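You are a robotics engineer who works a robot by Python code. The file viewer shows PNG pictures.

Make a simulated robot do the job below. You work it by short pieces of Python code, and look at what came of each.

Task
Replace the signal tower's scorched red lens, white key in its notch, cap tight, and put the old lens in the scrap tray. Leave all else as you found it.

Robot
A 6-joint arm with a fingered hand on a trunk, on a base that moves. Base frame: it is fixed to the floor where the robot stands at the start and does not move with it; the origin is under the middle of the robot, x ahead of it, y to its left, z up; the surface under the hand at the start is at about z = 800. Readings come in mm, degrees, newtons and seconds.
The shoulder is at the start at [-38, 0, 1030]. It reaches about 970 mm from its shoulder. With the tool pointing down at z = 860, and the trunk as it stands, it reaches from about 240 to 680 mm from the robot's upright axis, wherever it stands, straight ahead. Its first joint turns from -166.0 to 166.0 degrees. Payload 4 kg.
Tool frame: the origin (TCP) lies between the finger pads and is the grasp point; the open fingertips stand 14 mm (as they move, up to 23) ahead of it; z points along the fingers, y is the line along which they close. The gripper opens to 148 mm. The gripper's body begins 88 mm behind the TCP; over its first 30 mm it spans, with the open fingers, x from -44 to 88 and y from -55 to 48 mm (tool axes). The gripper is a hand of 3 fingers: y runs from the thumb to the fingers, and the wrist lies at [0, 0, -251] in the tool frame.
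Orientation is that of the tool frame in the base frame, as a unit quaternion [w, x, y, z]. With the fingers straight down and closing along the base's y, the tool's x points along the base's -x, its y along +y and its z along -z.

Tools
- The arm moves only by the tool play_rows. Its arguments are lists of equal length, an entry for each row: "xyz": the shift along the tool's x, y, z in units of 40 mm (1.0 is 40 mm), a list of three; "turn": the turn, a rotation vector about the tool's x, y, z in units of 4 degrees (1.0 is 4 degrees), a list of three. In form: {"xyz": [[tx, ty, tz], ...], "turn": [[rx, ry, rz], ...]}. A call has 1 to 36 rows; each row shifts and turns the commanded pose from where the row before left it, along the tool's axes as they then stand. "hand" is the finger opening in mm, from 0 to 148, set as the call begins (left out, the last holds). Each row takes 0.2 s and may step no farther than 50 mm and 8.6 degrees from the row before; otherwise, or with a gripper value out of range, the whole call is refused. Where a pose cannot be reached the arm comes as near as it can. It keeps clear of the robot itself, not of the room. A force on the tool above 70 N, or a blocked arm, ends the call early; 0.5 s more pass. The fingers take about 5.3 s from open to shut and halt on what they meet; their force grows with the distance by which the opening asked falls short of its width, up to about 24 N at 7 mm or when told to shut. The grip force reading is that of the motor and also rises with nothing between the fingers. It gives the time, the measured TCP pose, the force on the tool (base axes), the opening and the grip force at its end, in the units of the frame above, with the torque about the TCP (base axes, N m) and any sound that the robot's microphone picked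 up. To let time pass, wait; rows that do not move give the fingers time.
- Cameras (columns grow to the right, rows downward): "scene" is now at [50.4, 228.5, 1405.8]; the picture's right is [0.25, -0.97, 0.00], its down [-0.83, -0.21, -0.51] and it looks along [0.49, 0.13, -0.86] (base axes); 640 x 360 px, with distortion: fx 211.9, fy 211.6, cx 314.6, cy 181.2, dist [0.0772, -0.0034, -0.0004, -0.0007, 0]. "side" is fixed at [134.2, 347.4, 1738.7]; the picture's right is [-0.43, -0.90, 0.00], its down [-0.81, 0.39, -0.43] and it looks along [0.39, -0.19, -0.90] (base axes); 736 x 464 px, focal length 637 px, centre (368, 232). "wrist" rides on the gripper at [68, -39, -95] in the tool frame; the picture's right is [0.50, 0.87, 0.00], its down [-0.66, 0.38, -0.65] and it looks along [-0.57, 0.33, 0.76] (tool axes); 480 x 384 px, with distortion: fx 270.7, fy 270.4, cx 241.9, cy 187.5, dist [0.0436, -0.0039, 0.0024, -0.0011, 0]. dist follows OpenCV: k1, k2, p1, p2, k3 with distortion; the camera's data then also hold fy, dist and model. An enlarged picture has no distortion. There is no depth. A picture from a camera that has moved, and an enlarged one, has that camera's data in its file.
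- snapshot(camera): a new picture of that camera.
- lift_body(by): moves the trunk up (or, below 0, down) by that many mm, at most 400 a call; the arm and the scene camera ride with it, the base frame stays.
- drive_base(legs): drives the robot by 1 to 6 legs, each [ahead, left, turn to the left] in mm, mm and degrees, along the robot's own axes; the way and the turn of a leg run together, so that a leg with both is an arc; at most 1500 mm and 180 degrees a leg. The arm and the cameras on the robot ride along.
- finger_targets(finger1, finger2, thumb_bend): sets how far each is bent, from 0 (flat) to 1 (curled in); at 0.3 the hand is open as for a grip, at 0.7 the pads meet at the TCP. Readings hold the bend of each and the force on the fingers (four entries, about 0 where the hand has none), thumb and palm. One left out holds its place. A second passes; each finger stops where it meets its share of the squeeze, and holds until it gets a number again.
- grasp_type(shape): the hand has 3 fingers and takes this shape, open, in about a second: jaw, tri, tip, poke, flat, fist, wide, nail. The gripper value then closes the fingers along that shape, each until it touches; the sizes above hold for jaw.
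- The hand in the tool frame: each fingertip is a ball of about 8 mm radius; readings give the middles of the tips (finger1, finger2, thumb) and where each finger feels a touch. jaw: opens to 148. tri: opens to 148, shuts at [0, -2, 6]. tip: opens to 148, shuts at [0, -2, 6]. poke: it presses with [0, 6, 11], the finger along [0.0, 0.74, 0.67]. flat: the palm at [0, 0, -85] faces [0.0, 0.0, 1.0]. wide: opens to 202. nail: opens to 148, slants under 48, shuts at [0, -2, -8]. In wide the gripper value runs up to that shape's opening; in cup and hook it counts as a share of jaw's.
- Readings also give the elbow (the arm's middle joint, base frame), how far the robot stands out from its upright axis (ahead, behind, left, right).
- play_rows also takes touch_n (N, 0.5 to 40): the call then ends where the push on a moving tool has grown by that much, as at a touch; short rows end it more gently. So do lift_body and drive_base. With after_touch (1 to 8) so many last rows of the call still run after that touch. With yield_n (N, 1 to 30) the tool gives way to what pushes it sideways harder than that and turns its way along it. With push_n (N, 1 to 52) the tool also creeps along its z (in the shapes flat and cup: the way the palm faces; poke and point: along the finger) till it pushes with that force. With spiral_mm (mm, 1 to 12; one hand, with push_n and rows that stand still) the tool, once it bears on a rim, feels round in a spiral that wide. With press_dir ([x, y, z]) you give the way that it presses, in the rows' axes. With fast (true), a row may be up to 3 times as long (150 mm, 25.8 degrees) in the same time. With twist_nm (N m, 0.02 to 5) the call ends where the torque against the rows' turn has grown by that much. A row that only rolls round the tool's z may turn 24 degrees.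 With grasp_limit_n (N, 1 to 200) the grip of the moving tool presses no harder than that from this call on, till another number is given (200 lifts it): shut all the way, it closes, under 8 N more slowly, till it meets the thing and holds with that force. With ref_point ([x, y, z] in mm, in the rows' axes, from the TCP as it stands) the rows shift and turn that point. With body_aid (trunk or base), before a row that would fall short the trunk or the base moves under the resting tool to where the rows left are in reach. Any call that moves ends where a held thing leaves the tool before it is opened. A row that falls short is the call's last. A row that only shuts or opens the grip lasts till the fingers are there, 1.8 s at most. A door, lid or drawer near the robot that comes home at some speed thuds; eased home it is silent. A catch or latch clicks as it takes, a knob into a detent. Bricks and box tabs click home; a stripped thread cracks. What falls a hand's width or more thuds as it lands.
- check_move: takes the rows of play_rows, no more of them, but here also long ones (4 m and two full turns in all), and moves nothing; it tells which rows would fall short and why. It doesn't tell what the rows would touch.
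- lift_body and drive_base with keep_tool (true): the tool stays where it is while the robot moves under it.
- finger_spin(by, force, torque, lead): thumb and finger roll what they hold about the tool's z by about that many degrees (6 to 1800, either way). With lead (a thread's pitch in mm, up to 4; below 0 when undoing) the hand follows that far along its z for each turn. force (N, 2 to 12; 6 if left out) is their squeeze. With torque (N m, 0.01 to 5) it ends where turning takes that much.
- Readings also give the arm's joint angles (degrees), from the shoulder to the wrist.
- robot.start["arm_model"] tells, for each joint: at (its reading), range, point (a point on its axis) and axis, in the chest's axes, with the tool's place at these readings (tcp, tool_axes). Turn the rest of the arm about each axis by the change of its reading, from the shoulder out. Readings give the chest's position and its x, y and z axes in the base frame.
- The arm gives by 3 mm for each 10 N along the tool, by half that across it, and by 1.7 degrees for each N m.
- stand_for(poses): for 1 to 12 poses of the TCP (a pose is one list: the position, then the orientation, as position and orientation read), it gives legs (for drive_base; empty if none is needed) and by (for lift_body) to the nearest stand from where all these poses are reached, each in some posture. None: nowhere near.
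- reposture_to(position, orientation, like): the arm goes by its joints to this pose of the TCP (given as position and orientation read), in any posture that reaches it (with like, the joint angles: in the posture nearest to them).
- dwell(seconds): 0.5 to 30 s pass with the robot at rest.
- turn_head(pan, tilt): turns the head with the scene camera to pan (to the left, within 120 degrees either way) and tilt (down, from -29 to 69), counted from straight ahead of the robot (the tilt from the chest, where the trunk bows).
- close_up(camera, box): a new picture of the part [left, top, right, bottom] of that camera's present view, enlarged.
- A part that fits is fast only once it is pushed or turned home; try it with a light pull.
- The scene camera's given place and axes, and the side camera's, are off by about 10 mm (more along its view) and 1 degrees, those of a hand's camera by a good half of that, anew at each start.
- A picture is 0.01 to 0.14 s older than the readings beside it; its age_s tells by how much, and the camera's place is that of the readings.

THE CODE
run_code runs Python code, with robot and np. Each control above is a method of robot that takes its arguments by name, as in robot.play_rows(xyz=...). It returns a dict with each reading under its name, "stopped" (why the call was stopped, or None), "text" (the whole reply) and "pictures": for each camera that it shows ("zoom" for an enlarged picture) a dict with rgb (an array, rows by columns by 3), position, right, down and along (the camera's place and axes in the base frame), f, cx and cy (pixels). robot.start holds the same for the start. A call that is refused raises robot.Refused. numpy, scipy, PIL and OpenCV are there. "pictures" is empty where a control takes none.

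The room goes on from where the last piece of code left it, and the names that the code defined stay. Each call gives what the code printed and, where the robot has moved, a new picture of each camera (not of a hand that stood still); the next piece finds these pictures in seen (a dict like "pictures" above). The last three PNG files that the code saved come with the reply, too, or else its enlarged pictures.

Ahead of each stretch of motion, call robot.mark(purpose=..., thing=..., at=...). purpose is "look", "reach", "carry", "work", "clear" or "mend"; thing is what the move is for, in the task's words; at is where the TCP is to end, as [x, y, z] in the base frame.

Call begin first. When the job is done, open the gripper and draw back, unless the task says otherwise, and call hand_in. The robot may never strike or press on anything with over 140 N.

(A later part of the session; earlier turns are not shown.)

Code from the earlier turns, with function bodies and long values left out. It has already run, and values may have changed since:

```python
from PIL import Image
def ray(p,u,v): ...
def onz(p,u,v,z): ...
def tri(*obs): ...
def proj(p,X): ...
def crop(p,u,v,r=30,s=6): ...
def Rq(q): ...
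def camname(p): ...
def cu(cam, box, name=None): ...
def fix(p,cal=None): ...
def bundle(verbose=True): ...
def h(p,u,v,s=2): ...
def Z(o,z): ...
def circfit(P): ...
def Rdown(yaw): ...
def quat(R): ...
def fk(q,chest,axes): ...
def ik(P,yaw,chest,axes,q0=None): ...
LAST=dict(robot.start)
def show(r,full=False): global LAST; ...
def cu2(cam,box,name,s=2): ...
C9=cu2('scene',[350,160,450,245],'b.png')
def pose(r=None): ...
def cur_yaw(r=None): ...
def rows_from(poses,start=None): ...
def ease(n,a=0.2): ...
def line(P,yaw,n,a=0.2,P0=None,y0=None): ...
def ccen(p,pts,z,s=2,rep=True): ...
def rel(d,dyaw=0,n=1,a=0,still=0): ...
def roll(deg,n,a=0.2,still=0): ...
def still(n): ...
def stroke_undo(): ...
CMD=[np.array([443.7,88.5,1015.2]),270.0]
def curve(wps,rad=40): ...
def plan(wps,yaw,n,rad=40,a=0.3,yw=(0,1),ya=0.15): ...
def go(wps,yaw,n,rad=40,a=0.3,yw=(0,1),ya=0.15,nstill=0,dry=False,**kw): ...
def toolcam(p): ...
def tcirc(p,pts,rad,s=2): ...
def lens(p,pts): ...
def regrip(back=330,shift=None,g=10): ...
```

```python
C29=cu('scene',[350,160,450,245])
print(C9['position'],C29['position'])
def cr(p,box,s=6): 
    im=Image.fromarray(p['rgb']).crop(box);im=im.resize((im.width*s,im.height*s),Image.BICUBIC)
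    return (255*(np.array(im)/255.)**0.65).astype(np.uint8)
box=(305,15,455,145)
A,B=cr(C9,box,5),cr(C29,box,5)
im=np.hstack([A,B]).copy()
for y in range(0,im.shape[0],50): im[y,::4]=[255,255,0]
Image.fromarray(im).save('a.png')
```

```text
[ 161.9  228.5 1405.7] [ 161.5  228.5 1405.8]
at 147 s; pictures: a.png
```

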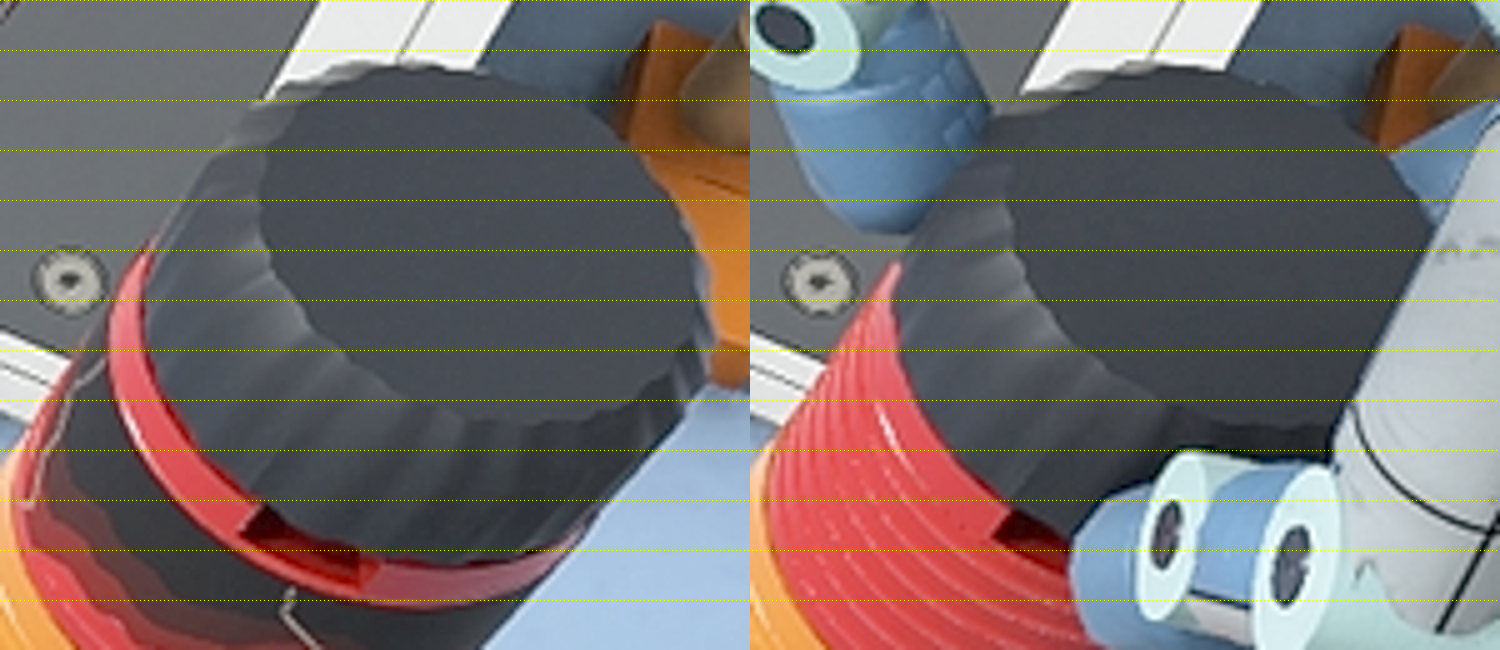

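```python
y0=cur_yaw()
r=show(robot.play_rows(**roll(-20,16,0),twist_nm=0.28),True)
print(cur_yaw()-y0)
W37=cu2('wrist',[180,100,340,230],'b.png')
```

```text
t 151.8 stop stopped in row 9: the torque grew by the amount asked; the commanded pose is now the measured one P [443.8, 87.8, 1008.6] yaw 82.0 tilt [0.0, 0.0] F [0.4, 0.6, 0.3] T [0.0, 0.03, 0.43] gap 44.0 g 17.9 q7 24.7
time: 151.8
position: [443.8, 87.8, 1008.6]
orientation: [0.0, 0.755, 0.656, 0.0]
contact_force: [0.4, 0.6, 0.3]
wrist_torque: [0.0, 0.03, 0.43]
finger_gap: 44.0
grasp_force: 17.9
shape: jaw
bend: [0.59, 0.59, 0.58]
finger forces: [16.6, 17.6, 0.1, 0.0, 16.4, 0.0]
fingertips: [[25.0, 15.3, 5.0], [-24.8, 15.3, 5.3], [-0.2, -29.5, 5.9]]
touch: [[20.6, 12.9, 5.1], [-21.0, 11.8, 4.7], [-0.7, -23.6, 6.3]]
joint angles: [-15.3, -6.3, 0.0, 116.5, -3.2, 59.6, 24.7]
elbow: [139.4, -1.8, 1398.9]
joints allow a turn about the tool's z of: [140.0, -190.0]
trunk travel left (down, up): [-181.0, 136.0]
robot x, y, heading: [111.0, -1.2, 0.0]
stands out: [385.0, 312.0, 348.0, 260.0]
chest position: [42.9, -0.1, 1035.1]
chest axes: [[0.9826, 0.0, -0.1856], [0.0, 1.0, -0.0001], [0.1856, 0.0, 0.9826]]
head pan, tilt: [14.2, 59.4]
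stopped in row 9: the torque grew by the amount asked; the commanded pose is now the measured one
-9.161409105521173
at 152 s; pictures: scene, wrist, side, b.png
```

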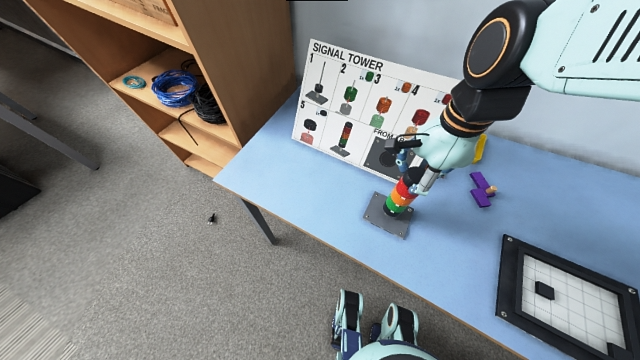

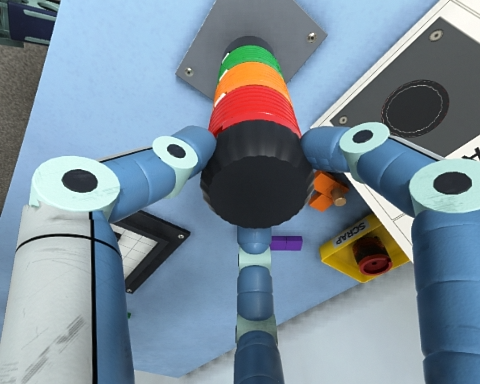

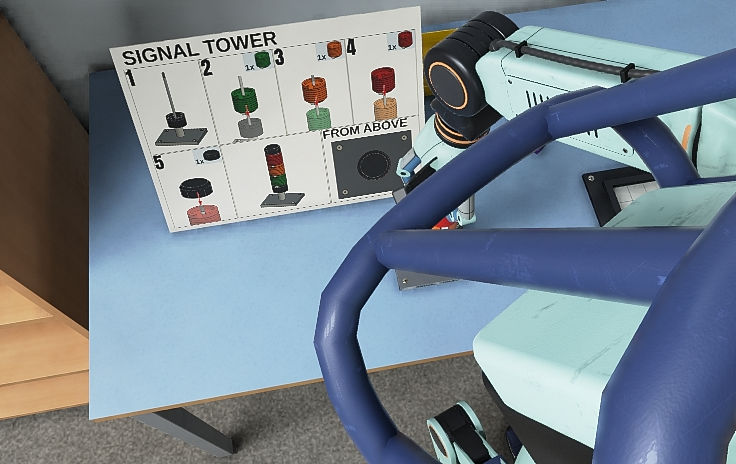

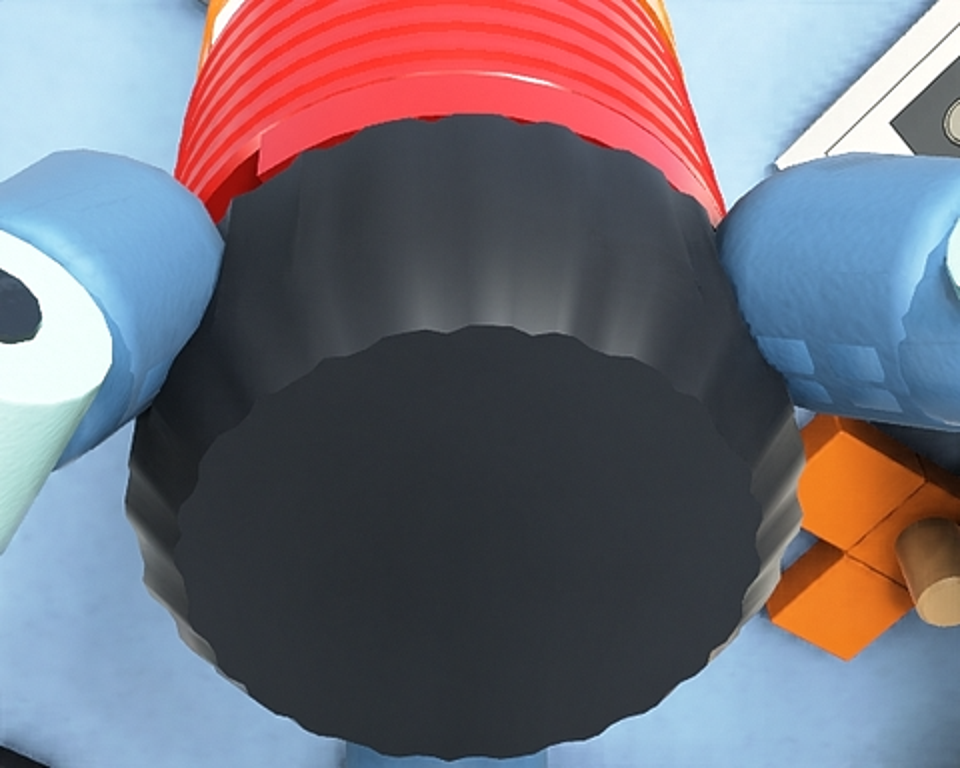

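```python
CMD[0]=np.array(LAST['position'],float);CMD[1]=float(cur_yaw())
robot.mark(purpose='clear',thing="signal tower's cap",at=[443.8,87.8,1160])
show(robot.play_rows(**still(1),hand=60))
assert LAST['finger_gap']>55
go([[CMD[0][0],CMD[0][1],1160]],CMD[1],9,a=0.4,hand=110)
C30=cu2('scene',[350,160,450,245],'a.png')
S9=cu2('side',[400,10,540,120],'b.png',1)
W38=cu2('wrist',[180,0,320,120],'c.png')
```

```text
t 152.8 stop None P [443.8, 87.5, 1008.6] yaw 81.1 tilt [-0.07, 0.09] F [0.6, 0.3, 0.8] T [0.04, 0.01, 0.01] gap 59.9 g 0.1 q7 25.5
   tips [[32.5, 18.6, 6.4], [-33.3, 18.9, 5.4], [1.2, -38.2, 6.1]] ff [0.0, 0.0, 0.1, 0.0, 0.0, 0.0] []
t 155.5 stop None P [444.7, 89.4, 1157.6] yaw 81.1 tilt [-0.07, 0.09] F [0.6, -0.4, 0.5] T [0.0, 0.02, 0.0] gap 108.1 g 0.0 q7 25.6
   tips [[54.3, 30.6, 6.5], [-53.9, 31.2, 6.1], [0.3, -63.3, 5.8]] ff [0.0, 0.1, 0.1, 0.1, 0.0, 0.0] []
   CMD [array([ 443.8,   87.8, 1160. ]), 81.97306641795788] None
at 156 s; pictures: scene, wrist, side, a.png, b.png, c.png
```

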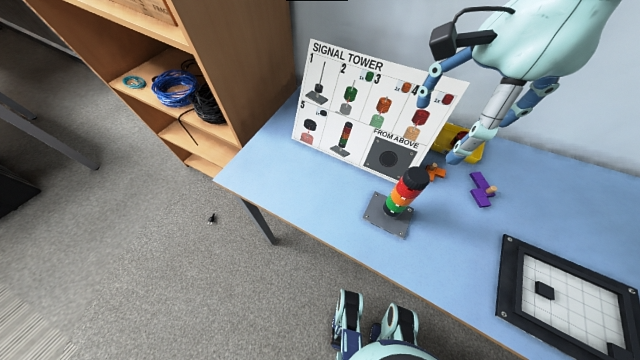

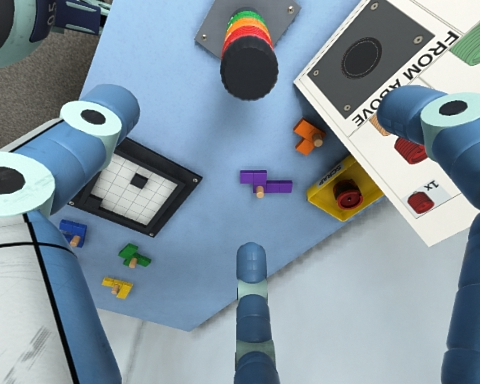

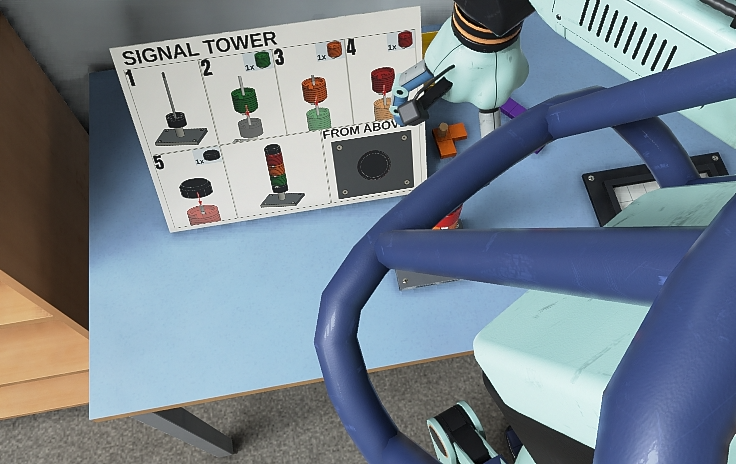

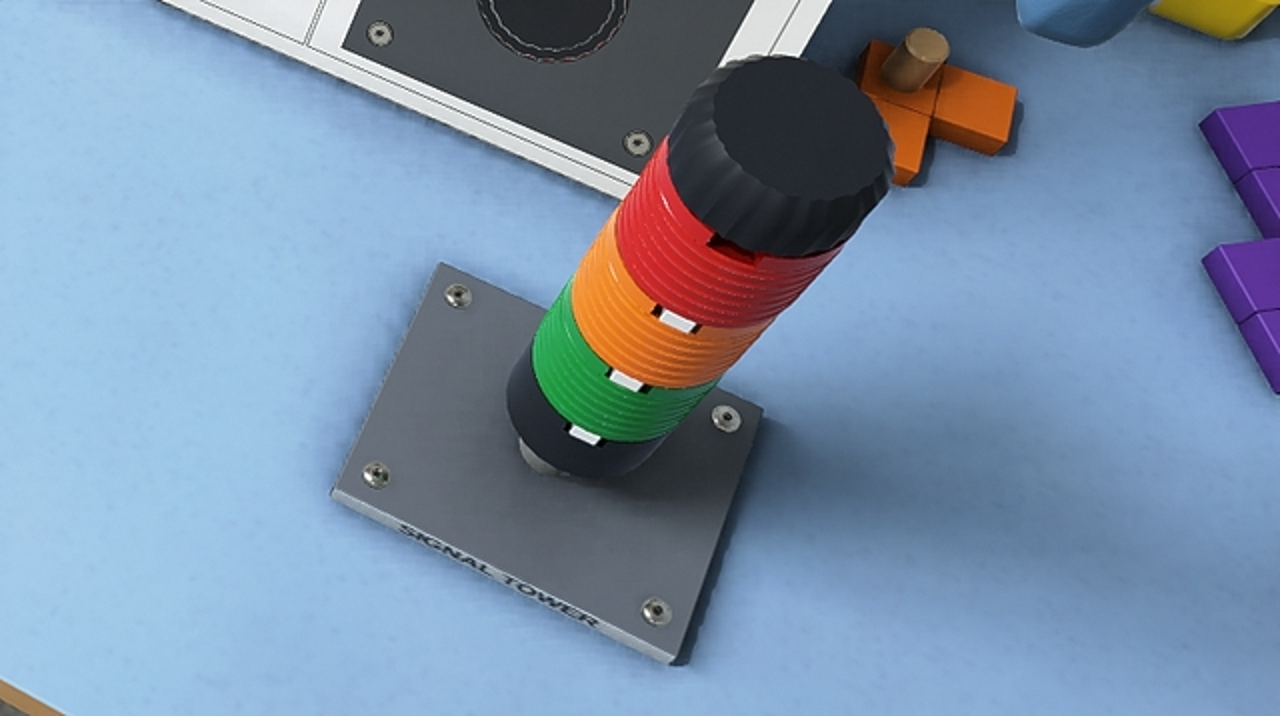

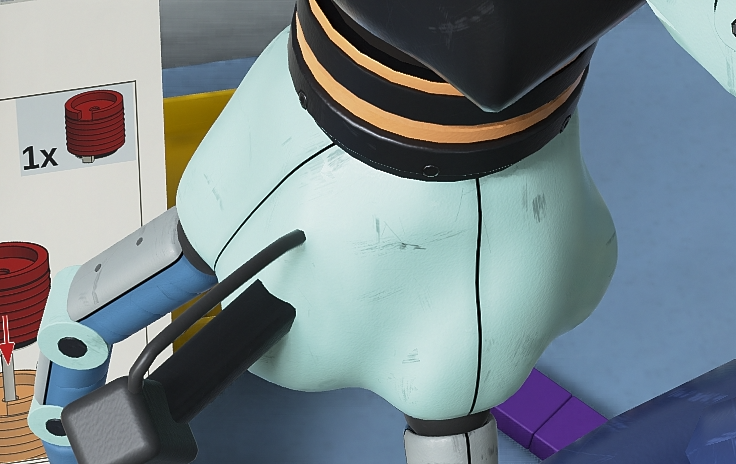

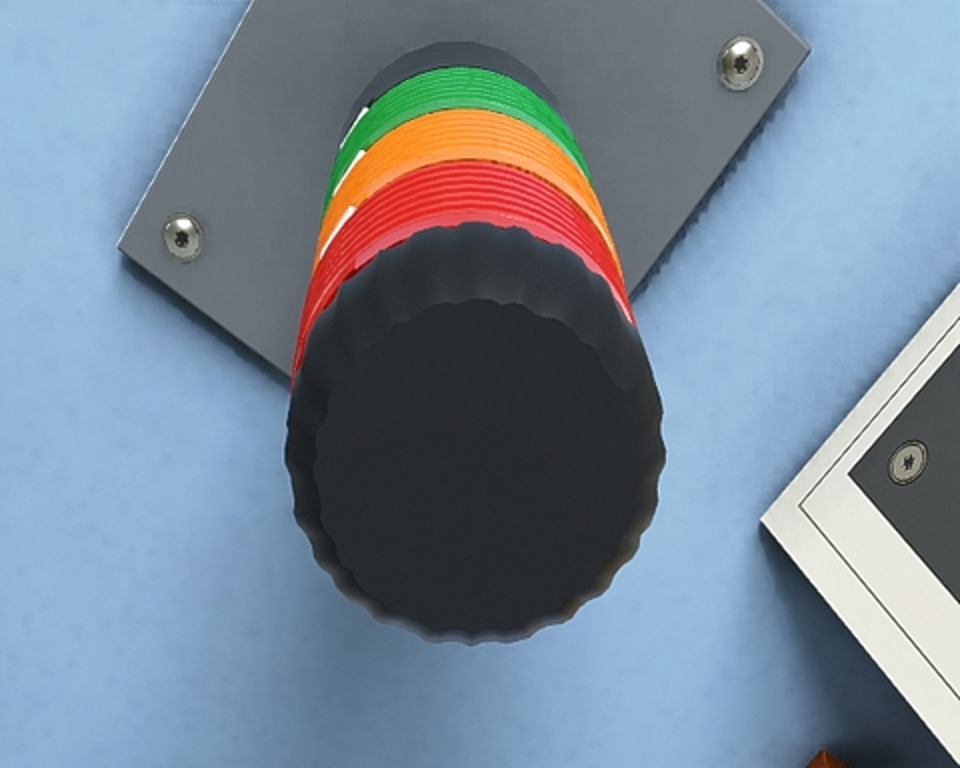

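Request:
hand_in()

```text
Handed in.
```

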